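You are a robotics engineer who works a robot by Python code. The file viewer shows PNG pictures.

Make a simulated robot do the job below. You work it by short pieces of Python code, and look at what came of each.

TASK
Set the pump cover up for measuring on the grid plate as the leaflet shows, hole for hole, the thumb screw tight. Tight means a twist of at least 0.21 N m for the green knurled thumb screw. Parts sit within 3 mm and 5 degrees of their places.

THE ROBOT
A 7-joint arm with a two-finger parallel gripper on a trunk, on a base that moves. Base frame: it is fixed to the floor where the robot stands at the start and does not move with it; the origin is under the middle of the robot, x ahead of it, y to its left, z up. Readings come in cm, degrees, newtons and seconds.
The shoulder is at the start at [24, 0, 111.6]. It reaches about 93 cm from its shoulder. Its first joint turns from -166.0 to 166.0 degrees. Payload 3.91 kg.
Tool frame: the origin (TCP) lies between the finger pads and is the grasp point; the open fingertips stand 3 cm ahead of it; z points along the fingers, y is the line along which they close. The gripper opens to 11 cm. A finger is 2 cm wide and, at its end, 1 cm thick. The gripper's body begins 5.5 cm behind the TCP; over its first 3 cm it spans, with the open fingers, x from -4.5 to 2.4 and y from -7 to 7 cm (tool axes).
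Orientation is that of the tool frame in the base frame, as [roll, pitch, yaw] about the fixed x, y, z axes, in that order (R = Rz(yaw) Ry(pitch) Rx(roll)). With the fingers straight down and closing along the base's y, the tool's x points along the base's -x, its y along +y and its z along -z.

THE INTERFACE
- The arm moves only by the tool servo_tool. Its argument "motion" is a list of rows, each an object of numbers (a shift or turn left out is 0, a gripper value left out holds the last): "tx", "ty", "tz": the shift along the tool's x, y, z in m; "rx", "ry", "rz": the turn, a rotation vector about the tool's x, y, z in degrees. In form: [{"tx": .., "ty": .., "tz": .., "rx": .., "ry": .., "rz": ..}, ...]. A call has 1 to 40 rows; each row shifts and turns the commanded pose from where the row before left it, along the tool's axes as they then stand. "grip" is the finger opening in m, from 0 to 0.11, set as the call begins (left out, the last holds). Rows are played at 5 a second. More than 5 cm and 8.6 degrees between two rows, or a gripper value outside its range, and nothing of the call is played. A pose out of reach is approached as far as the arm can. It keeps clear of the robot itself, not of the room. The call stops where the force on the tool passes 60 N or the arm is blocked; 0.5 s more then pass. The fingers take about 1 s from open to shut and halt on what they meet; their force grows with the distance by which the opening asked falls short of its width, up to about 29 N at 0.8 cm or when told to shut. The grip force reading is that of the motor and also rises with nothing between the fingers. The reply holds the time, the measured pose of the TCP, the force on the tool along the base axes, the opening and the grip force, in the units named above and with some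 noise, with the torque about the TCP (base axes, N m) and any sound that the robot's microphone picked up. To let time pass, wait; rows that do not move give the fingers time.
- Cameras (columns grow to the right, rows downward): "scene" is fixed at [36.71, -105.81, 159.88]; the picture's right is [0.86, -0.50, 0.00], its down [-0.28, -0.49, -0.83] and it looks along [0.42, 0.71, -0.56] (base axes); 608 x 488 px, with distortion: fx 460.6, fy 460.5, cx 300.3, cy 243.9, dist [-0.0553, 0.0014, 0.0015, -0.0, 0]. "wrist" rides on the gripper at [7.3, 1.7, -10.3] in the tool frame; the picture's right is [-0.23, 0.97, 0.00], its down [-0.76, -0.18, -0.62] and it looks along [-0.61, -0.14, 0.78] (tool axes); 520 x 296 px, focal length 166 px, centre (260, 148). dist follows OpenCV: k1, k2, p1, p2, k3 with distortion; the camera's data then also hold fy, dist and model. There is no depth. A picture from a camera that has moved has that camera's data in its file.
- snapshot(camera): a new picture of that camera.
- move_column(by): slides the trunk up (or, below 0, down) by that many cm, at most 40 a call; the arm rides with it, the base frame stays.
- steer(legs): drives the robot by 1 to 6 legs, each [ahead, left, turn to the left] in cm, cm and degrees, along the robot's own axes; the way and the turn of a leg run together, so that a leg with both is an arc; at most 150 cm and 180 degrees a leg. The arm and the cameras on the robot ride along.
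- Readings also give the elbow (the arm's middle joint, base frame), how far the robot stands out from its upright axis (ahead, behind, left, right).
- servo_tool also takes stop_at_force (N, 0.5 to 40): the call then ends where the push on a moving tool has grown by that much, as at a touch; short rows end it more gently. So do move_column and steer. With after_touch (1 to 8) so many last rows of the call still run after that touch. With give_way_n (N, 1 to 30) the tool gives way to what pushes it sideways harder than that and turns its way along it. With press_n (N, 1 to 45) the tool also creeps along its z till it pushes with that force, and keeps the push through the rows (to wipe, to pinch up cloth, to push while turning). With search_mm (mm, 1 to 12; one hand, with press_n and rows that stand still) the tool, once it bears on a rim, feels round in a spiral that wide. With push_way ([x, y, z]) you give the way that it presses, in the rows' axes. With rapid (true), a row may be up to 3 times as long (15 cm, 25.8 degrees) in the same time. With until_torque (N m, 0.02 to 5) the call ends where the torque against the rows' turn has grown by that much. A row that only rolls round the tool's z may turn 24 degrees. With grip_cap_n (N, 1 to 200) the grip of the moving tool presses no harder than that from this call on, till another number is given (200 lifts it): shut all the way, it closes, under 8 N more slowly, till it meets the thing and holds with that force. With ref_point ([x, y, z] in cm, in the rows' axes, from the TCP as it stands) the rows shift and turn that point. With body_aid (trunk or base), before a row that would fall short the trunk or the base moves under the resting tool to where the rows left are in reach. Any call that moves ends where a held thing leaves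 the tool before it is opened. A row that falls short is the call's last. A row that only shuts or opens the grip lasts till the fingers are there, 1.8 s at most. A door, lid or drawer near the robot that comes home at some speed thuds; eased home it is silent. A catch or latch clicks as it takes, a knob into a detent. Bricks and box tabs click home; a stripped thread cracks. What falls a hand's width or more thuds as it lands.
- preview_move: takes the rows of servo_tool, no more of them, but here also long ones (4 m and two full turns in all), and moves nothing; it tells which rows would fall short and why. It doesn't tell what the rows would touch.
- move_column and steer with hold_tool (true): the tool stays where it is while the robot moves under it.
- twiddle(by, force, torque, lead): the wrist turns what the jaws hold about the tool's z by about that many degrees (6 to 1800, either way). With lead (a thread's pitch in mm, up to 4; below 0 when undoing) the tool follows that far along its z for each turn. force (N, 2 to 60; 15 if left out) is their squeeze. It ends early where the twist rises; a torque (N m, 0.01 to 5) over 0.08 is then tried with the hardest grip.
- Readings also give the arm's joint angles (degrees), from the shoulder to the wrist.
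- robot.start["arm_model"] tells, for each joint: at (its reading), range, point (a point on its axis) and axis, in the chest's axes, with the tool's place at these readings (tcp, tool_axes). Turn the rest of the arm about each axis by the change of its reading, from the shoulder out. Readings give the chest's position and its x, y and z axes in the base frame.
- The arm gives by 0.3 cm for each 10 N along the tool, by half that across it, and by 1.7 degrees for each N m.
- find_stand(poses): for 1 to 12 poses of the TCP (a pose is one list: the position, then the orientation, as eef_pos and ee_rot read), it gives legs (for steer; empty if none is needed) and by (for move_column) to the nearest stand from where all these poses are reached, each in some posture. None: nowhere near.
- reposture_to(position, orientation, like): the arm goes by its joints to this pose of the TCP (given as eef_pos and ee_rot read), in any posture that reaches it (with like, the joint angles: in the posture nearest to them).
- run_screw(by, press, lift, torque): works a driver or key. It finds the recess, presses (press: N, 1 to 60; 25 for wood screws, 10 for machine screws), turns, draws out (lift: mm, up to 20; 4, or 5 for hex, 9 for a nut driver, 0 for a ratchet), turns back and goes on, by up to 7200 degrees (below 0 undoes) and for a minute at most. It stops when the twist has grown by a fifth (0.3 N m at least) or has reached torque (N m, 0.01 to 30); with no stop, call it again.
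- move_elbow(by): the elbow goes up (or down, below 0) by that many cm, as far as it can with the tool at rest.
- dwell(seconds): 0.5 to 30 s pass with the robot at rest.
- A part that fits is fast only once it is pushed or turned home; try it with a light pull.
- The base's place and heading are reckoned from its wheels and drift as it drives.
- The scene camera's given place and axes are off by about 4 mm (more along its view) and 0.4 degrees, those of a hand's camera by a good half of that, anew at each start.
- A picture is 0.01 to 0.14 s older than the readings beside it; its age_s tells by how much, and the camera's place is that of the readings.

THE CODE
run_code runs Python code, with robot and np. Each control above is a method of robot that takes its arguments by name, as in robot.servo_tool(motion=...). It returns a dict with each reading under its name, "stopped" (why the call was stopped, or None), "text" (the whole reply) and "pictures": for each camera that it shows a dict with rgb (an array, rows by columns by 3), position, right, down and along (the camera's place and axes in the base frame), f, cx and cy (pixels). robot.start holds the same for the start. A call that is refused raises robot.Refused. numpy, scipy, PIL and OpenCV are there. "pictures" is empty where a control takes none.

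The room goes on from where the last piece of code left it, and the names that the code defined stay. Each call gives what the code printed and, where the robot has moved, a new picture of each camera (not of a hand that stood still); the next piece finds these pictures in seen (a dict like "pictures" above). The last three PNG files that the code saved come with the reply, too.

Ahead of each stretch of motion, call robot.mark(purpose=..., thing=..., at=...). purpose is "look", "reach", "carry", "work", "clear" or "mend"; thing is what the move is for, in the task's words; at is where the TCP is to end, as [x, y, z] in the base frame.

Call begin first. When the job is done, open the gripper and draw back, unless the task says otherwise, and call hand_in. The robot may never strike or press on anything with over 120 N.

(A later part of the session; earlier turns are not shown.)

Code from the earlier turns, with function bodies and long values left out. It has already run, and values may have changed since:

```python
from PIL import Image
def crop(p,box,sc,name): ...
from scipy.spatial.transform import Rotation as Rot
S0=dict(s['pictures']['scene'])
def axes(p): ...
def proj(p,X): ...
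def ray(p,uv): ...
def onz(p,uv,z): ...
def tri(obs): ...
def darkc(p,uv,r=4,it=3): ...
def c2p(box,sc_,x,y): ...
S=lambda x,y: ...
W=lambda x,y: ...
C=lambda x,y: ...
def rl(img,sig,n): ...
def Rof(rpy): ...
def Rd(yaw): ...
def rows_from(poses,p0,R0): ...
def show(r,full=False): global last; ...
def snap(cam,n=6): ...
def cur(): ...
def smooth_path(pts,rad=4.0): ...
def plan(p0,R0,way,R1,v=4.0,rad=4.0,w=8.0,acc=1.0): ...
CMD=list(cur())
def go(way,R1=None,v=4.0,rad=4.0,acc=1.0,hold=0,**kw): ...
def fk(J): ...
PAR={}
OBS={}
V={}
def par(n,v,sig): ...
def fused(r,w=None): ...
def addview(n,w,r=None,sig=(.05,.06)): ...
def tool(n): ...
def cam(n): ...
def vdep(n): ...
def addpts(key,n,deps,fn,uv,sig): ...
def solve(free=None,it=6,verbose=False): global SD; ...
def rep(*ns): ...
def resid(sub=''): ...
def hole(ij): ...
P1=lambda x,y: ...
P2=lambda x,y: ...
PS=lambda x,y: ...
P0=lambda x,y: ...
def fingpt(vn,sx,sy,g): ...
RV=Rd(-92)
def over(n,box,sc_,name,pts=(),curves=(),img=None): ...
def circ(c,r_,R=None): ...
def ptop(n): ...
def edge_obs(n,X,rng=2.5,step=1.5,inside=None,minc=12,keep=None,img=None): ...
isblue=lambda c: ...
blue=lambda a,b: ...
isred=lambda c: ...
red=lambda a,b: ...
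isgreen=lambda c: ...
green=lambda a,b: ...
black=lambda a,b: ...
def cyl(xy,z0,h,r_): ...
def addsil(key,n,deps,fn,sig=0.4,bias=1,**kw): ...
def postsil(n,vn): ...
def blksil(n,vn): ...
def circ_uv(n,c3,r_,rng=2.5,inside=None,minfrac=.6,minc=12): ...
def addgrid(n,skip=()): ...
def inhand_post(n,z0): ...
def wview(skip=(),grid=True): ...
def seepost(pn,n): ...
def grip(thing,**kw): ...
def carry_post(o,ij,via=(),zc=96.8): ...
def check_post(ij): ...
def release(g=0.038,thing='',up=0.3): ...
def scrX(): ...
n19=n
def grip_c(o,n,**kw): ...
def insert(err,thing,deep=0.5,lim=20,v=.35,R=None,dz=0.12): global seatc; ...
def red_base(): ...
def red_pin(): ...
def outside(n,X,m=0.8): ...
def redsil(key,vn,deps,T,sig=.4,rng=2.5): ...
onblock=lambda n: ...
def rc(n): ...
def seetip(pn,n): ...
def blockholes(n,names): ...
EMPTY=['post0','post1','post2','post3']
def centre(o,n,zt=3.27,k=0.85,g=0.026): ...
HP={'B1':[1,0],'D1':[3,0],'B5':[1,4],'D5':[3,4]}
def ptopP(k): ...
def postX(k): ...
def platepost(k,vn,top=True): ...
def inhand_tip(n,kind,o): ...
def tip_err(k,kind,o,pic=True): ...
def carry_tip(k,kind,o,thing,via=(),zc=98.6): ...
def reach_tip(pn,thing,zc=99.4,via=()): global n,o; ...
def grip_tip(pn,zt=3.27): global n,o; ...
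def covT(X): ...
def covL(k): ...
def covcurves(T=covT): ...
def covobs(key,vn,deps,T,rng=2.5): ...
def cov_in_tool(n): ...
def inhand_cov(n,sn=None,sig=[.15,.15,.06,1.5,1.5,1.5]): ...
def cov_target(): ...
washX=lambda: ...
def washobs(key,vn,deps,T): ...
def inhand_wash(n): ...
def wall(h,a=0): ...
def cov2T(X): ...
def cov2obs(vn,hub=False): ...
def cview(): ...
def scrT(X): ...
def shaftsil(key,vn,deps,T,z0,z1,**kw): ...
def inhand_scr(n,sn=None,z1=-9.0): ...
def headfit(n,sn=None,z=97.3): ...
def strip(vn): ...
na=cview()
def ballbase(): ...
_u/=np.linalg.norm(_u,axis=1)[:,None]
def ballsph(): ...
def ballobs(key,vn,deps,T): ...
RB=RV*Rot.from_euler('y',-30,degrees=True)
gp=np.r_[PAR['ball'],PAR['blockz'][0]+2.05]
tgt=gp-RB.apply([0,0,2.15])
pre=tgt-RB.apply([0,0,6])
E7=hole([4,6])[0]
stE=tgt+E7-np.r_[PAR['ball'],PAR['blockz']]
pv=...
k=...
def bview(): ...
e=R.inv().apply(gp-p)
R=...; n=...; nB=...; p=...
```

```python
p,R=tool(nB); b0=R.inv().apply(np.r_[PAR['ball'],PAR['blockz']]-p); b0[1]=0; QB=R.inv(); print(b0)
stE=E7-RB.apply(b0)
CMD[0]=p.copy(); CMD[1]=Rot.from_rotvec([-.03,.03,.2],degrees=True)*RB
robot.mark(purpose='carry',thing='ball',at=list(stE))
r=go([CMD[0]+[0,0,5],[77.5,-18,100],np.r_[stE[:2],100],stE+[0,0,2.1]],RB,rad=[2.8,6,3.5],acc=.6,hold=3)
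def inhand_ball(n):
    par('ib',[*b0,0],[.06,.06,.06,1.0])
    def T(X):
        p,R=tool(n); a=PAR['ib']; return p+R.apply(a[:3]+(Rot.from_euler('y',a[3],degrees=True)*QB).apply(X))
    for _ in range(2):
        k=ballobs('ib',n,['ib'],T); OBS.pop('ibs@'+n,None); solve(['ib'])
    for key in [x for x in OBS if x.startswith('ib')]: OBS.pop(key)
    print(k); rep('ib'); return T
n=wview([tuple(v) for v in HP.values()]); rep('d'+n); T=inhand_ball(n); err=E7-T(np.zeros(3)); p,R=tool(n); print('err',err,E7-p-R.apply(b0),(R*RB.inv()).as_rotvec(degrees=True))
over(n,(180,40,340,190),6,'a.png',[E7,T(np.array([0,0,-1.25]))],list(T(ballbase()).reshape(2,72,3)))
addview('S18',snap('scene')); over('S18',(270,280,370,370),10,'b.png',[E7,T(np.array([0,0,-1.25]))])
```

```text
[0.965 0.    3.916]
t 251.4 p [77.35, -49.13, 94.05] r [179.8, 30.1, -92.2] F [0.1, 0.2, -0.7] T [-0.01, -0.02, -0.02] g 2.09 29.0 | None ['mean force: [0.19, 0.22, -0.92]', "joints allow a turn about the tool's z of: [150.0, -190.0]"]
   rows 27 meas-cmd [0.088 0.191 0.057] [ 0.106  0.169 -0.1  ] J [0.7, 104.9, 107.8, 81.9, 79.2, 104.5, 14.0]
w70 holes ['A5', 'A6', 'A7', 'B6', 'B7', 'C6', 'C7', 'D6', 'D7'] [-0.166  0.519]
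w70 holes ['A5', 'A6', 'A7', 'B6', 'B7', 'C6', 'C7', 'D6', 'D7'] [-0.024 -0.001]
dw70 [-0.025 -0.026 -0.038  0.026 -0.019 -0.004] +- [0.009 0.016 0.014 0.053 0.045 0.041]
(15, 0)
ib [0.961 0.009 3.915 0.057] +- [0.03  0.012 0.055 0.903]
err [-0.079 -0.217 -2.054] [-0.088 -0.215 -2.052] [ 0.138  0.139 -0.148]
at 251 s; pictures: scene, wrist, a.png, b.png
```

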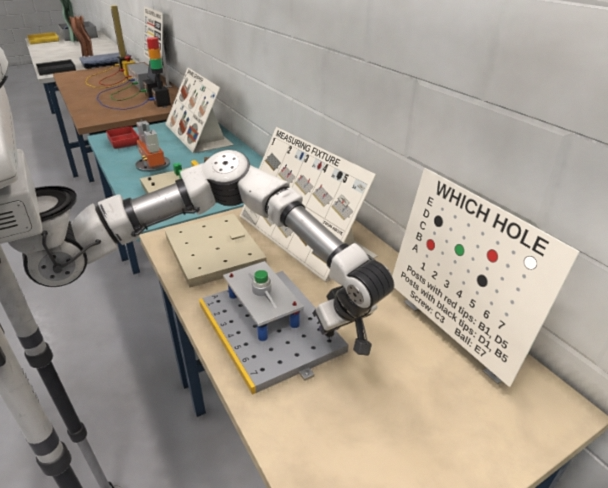

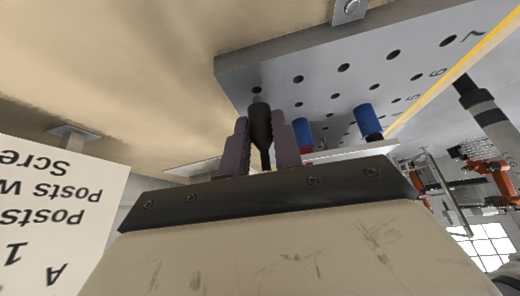

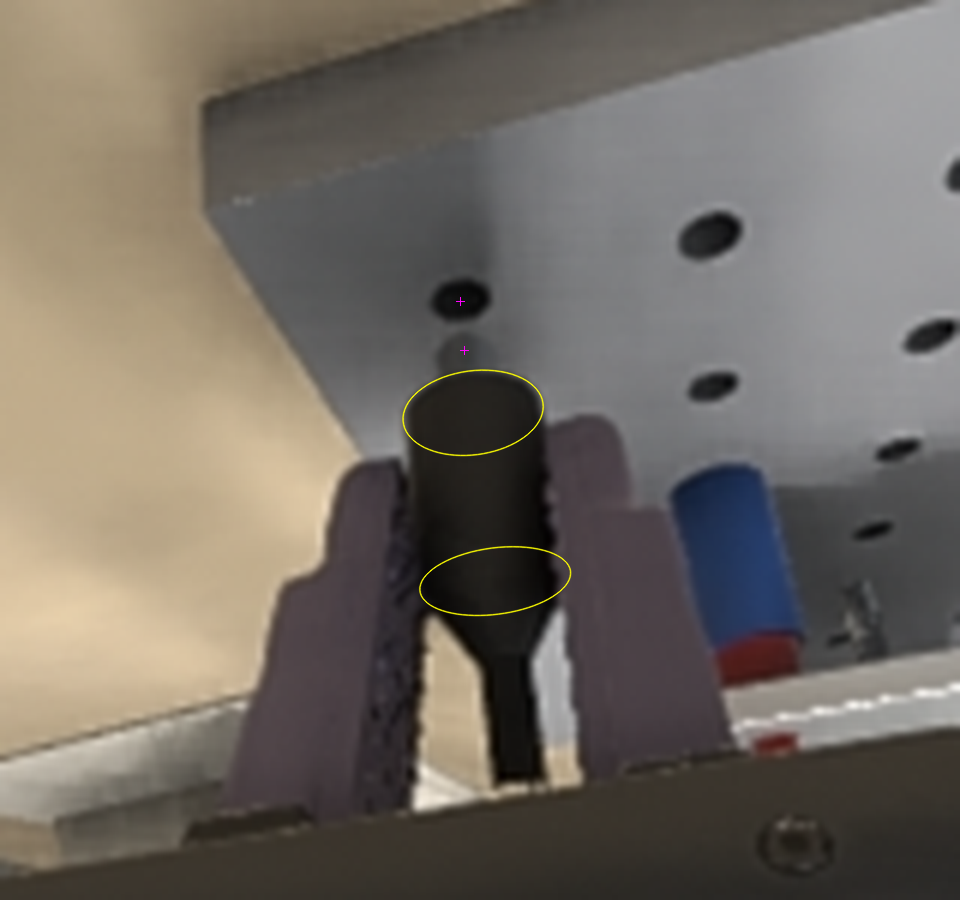

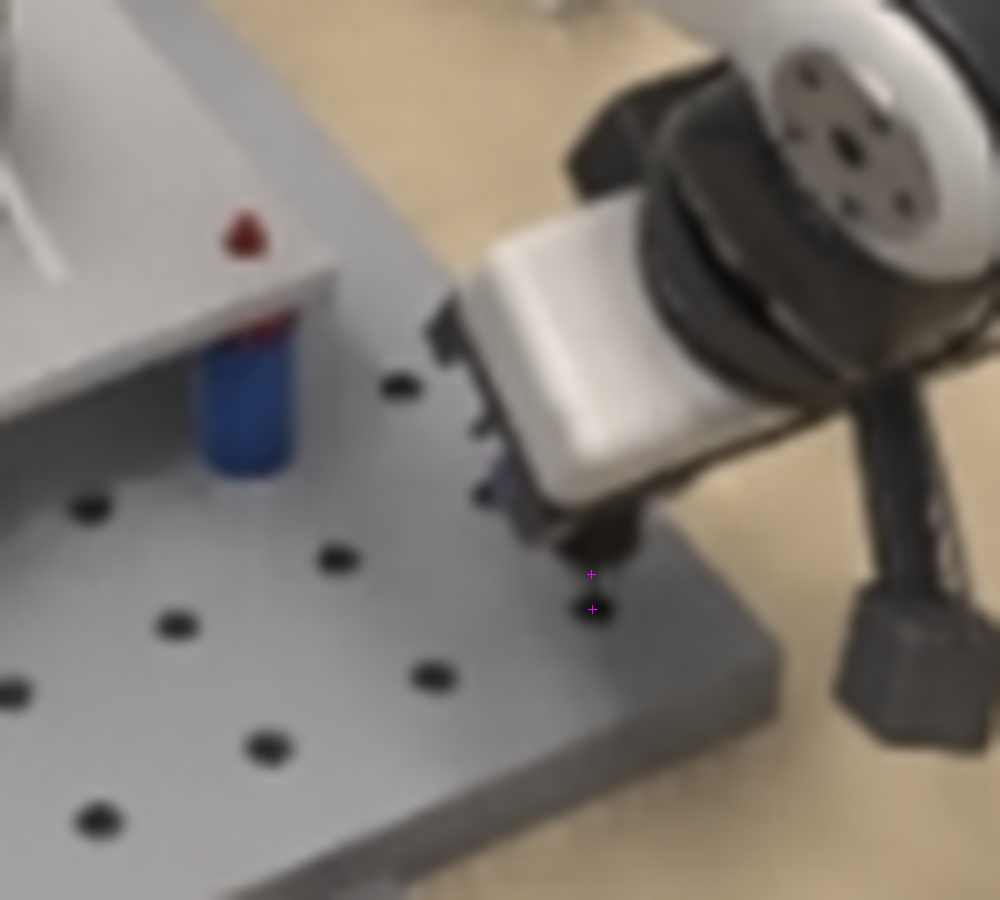

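```python
r=go([CMD[0]+[err[0]*.8,err[1]*.8,-0.5]],v=.4,hold=2)
n=wview([tuple(v) for v in HP.values()]); T=inhand_ball(n); err=E7-T(np.zeros(3)); print('err',err)
if np.abs(err[:2]).max()<.15:
    r=insert(err*[.7,.7,1],'ball',deep=.3,lim=12,v=.25,dz=0.03)
    n=wview([tuple(v) for v in HP.values()]+[(4,6)]); T=inhand_ball(n); err=E7-T(np.zeros(3)); print('err',err)
over(n,(180,40,340,190),6,'a.png',[E7],[circ(E7,1.1)])
```

```text
t 252.5 p [77.26, -49.42, 93.67] r [179.8, 30.1, -92.2] F [0.3, 0.2, -1.0] T [-0.01, -0.02, 0.0] g 2.09 29.0 | None ['mean force: [-0.4, -0.17, -0.66]', "joints allow a turn about the tool's z of: [160.0, -190.0]"]
   rows 5 meas-cmd [0.061 0.075 0.177] [ 0.106  0.169 -0.1  ] J [1.0, 104.6, 108.0, 81.8, 79.3, 104.3, 13.7]
w71 holes ['A6', 'A7', 'B6', 'B7', 'C6', 'C7', 'D6', 'D7'] [ 0.497 -0.394]
w71 holes ['A6', 'A7', 'B6', 'B7', 'C6', 'C7', 'D6', 'D7'] [ 0.081 -0.046]
(10, 0)
ib [0.957 0.011 3.917 0.011] +- [0.046 0.013 0.058 0.996]
err [ 0.012 -0.055 -1.683]
t 254.9 p [77.22, -49.42, 91.92] r [-180.0, 30.3, -92.1] F [-0.2, 0.5, 7.3] T [0.05, -0.01, 0.01] g 2.08 29.0 | None ['mean force: [0.17, 1.26, 6.8]', "joints allow a turn about the tool's z of: [160.0, -190.0]"]
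   rows 11 meas-cmd [0.012 0.114 0.41 ] [ 0.3   -0.011 -0.1  ] J [1.5, 103.1, 109.1, 81.5, 80.4, 103.2, 13.3]
rel seat [0.036 0.177 0.001]
w72 holes ['A6', 'A7', 'B6', 'B7', 'C6', 'C7', 'D6', 'D7'] [-0.138 -0.663]
w72 holes ['A6', 'A7', 'B6', 'B7', 'C6', 'C7', 'D6', 'D7'] [ 0.065 -0.026]
(0, 0)
ib [0.965 0.    3.916 0.   ] +- [0.06 0.06 0.06 1.  ]
err [ 0.013 -0.001  0.015]
at 255 s; pictures: scene, wrist, a.png
```

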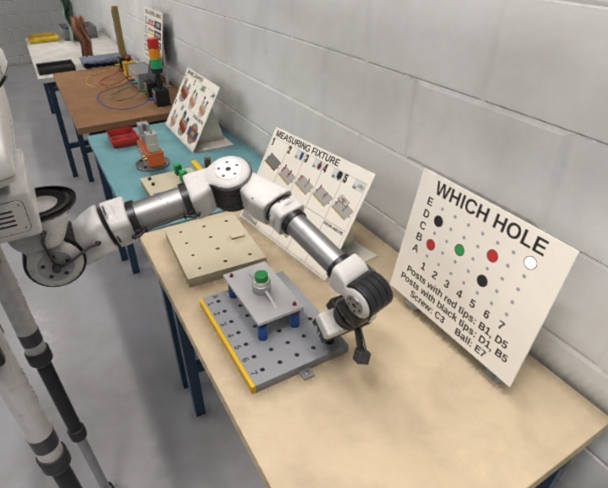

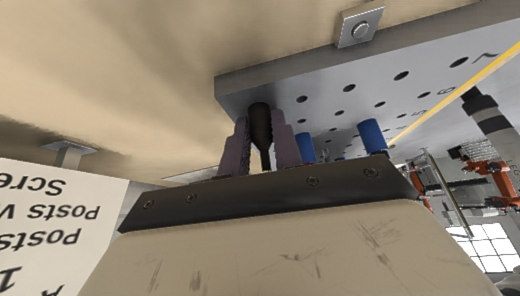

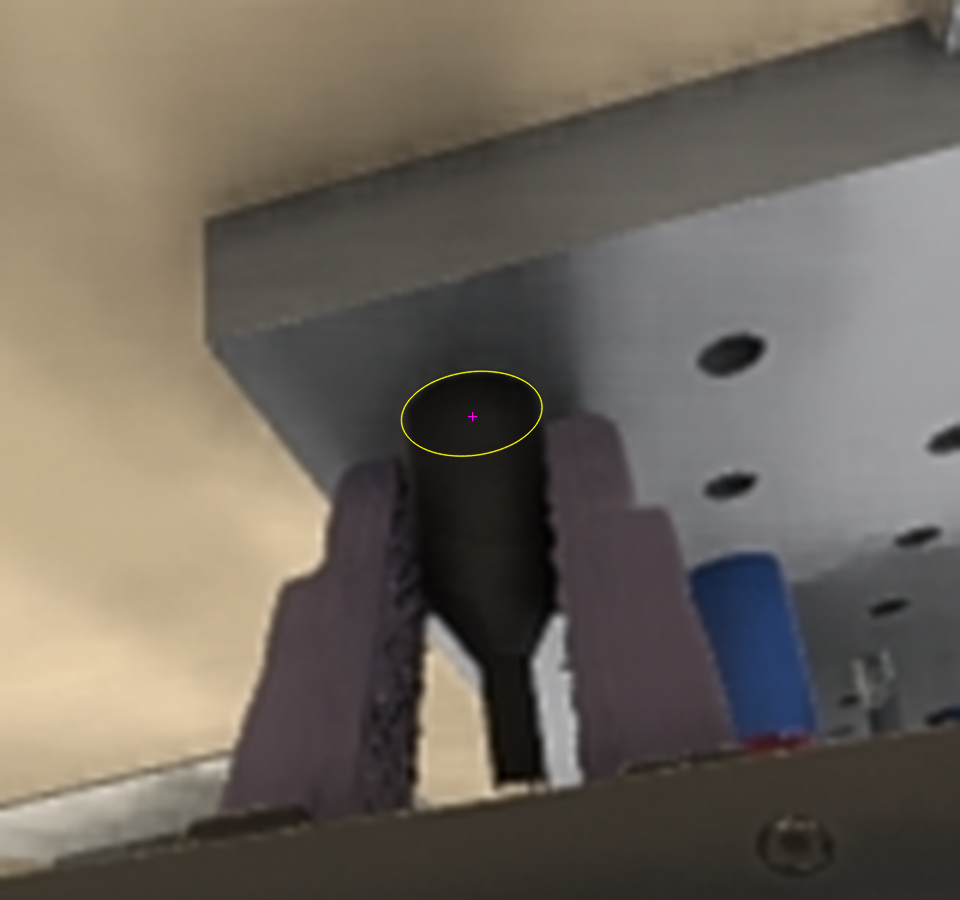

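```python
release(0.055,'ball',up=.22)
end=np.array([77,-53.5,111.0]); robot.mark(purpose='clear',thing='ball',at=list(end))
r=go([CMD[0]-RB.apply([0,0,8.5]),end],RB,rad=4,acc=.7,hold=1)
n=wview([tuple(v) for v in HP.values()]+[(4,6),(2,2)]); addview('S19',snap('scene'))
par('ballE',[*E7,0,0],[.3,.3,.3,3,3])
TE=lambda X:PAR['ballE'][:3]+Rot.from_rotvec([*PAR['ballE'][3:],0],degrees=True).apply(X)
for _ in range(2): k=[ballobs('bE',vn,['ballE'],TE) for vn in(n,'S19')]; solve(['ballE'])
print(k,E7); rep('ballE')
cv=covcurves(cov2T)[:1]+[circ(PAR['wash2'],1.79),circ(E7,1.1)]
over(n,(190,40,370,170),8,'a.png',[E7+[0,0,7.2]],cv); over('S19',(190,250,360,400),7,'b.png',[E7+[0,0,7.2]],cv)
d=np.abs(V['S19']['rgb']-S0['rgb']).max(2); Image.fromarray(np.clip(d*4,0,255).astype(np.uint8)).resize((1216,976)).save('c.png')
```

```text
t 255.8 p [77.26, -49.41, 91.8] r [179.7, 29.8, -92.2] F [-0.4, -0.6, -0.1] T [0.02, -0.01, 0.01] g 5.51 0.0 | None ["joints allow a turn about the tool's z of: [160.0, -190.0]"]
   rows 1 meas-cmd [0.052 0.124 0.07 ] [-0.19   0.267 -0.05 ] J [1.3, 103.0, 109.0, 81.6, 80.3, 102.9, 13.4]
t 258.4 p [77.08, -53.26, 111.04] r [179.7, 29.8, -92.2] F [-0.4, -0.3, 0.3] T [-0.07, -0.03, -0.01] g 5.51 0.0 | None ["joints allow a turn about the tool's z of: [150.0, -190.0]"]
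   rows 12 meas-cmd [0.08 0.24 0.04] [-0.19   0.267 -0.05 ] J [9.3, 119.9, 107.4, 67.1, 67.0, 115.2, 23.3]
w73 holes ['A4', 'A5', 'A6', 'B6', 'C6', 'C7', 'D6', 'D7', 'E4'] [0.139 0.447]
w73 holes ['A5', 'A6', 'B6', 'C5', 'C6', 'C7', 'D6', 'D7', 'E2'] [-0.011 -0.023]
[(42, 30), (27, 19)] [ 77.301 -48.199  88.019]
ballE [ 77.297 -48.226  88.059   0.086   0.018] +- [0.015 0.041 0.072 0.367 0.257]
at 258 s; pictures: scene, wrist, a.png, b.png, c.png
```

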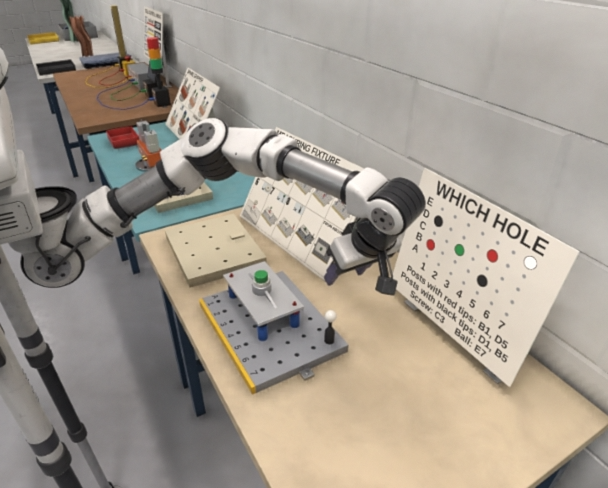

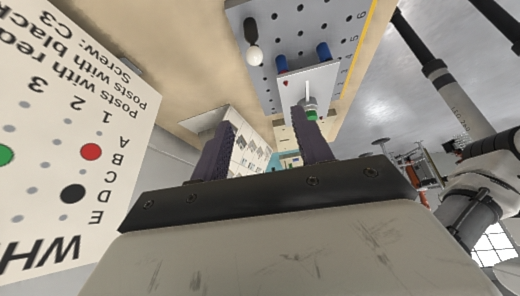

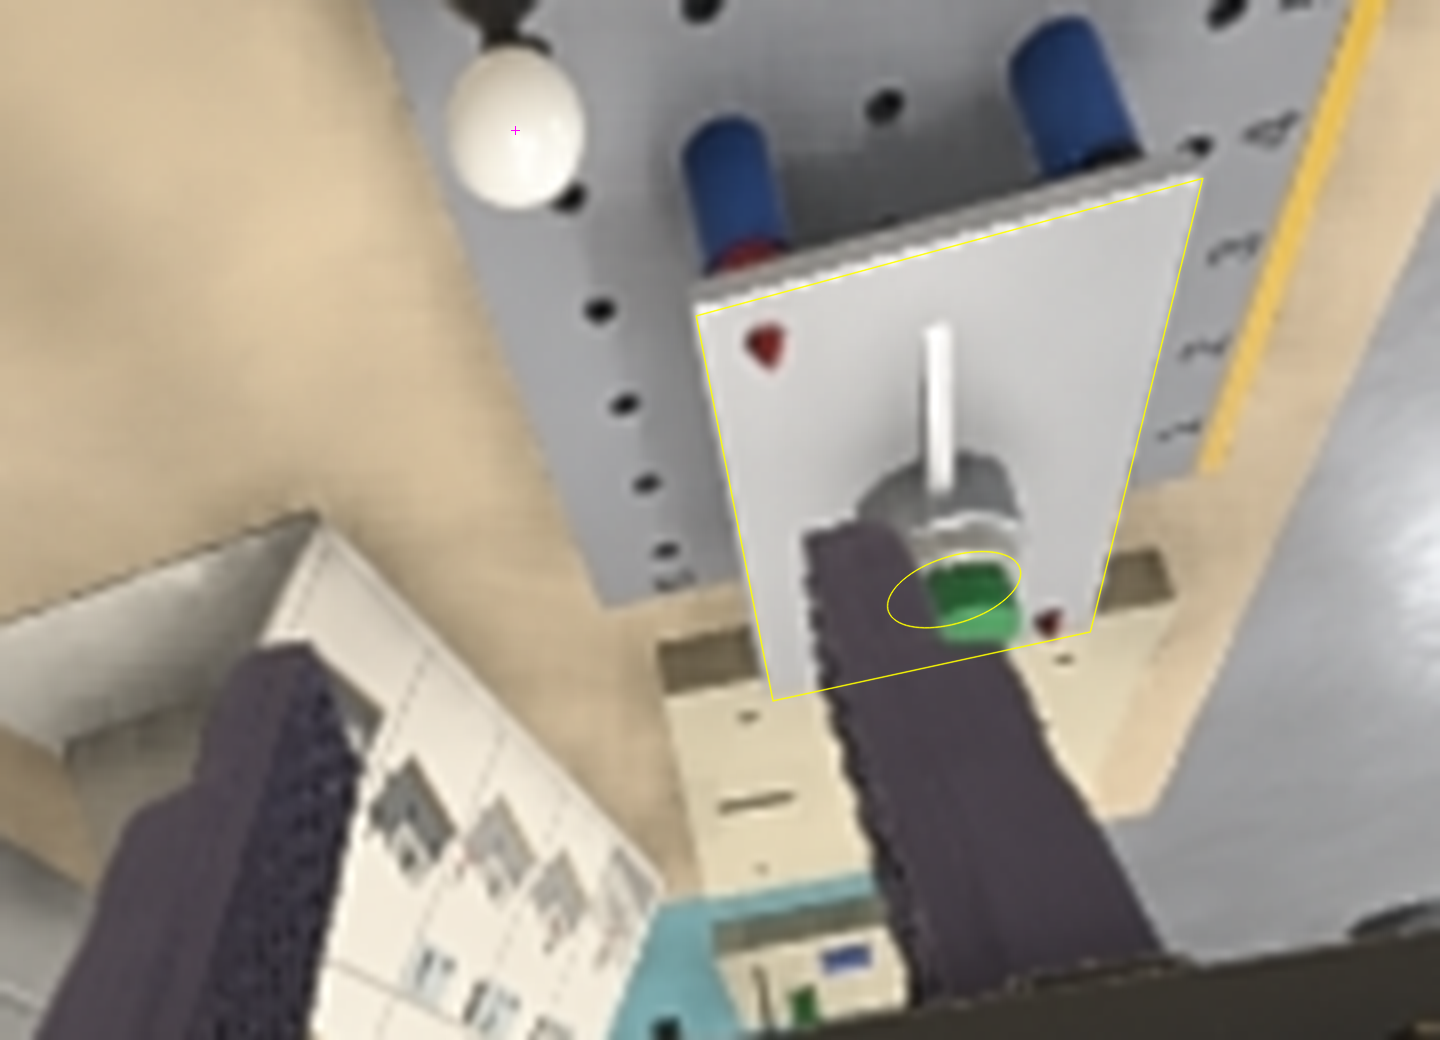

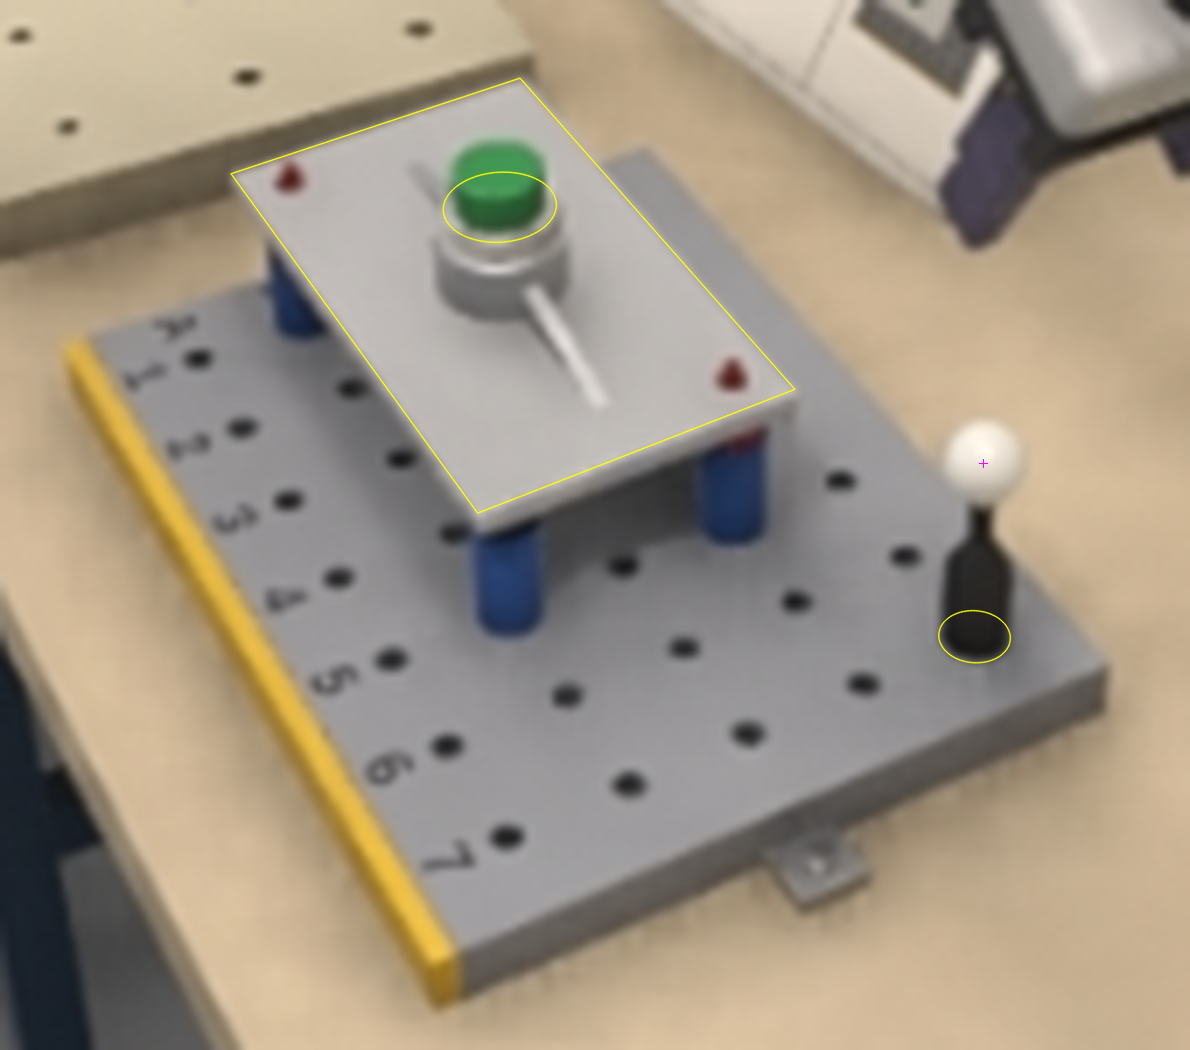

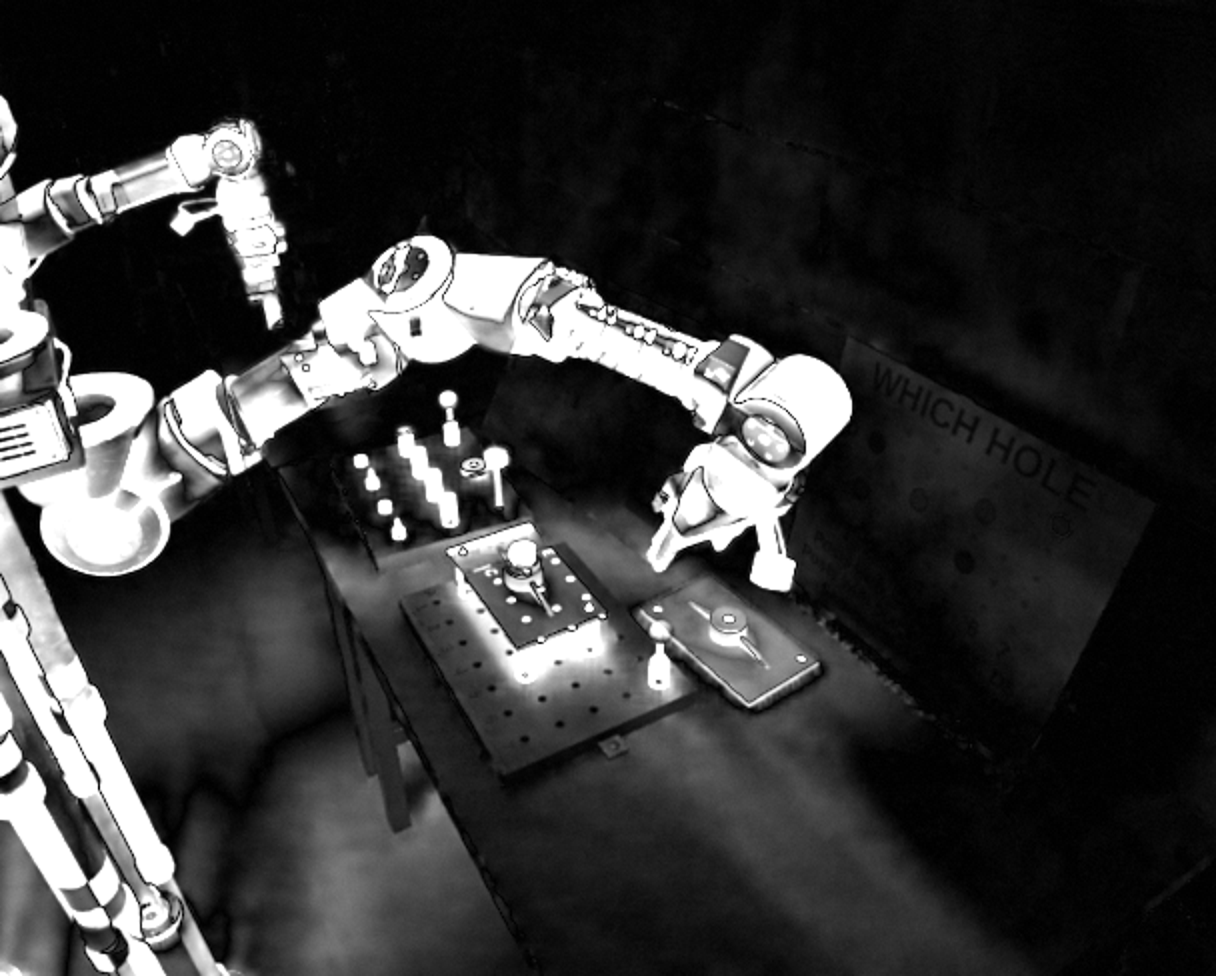

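Request:
hand_in()

```text
Handed in.
```

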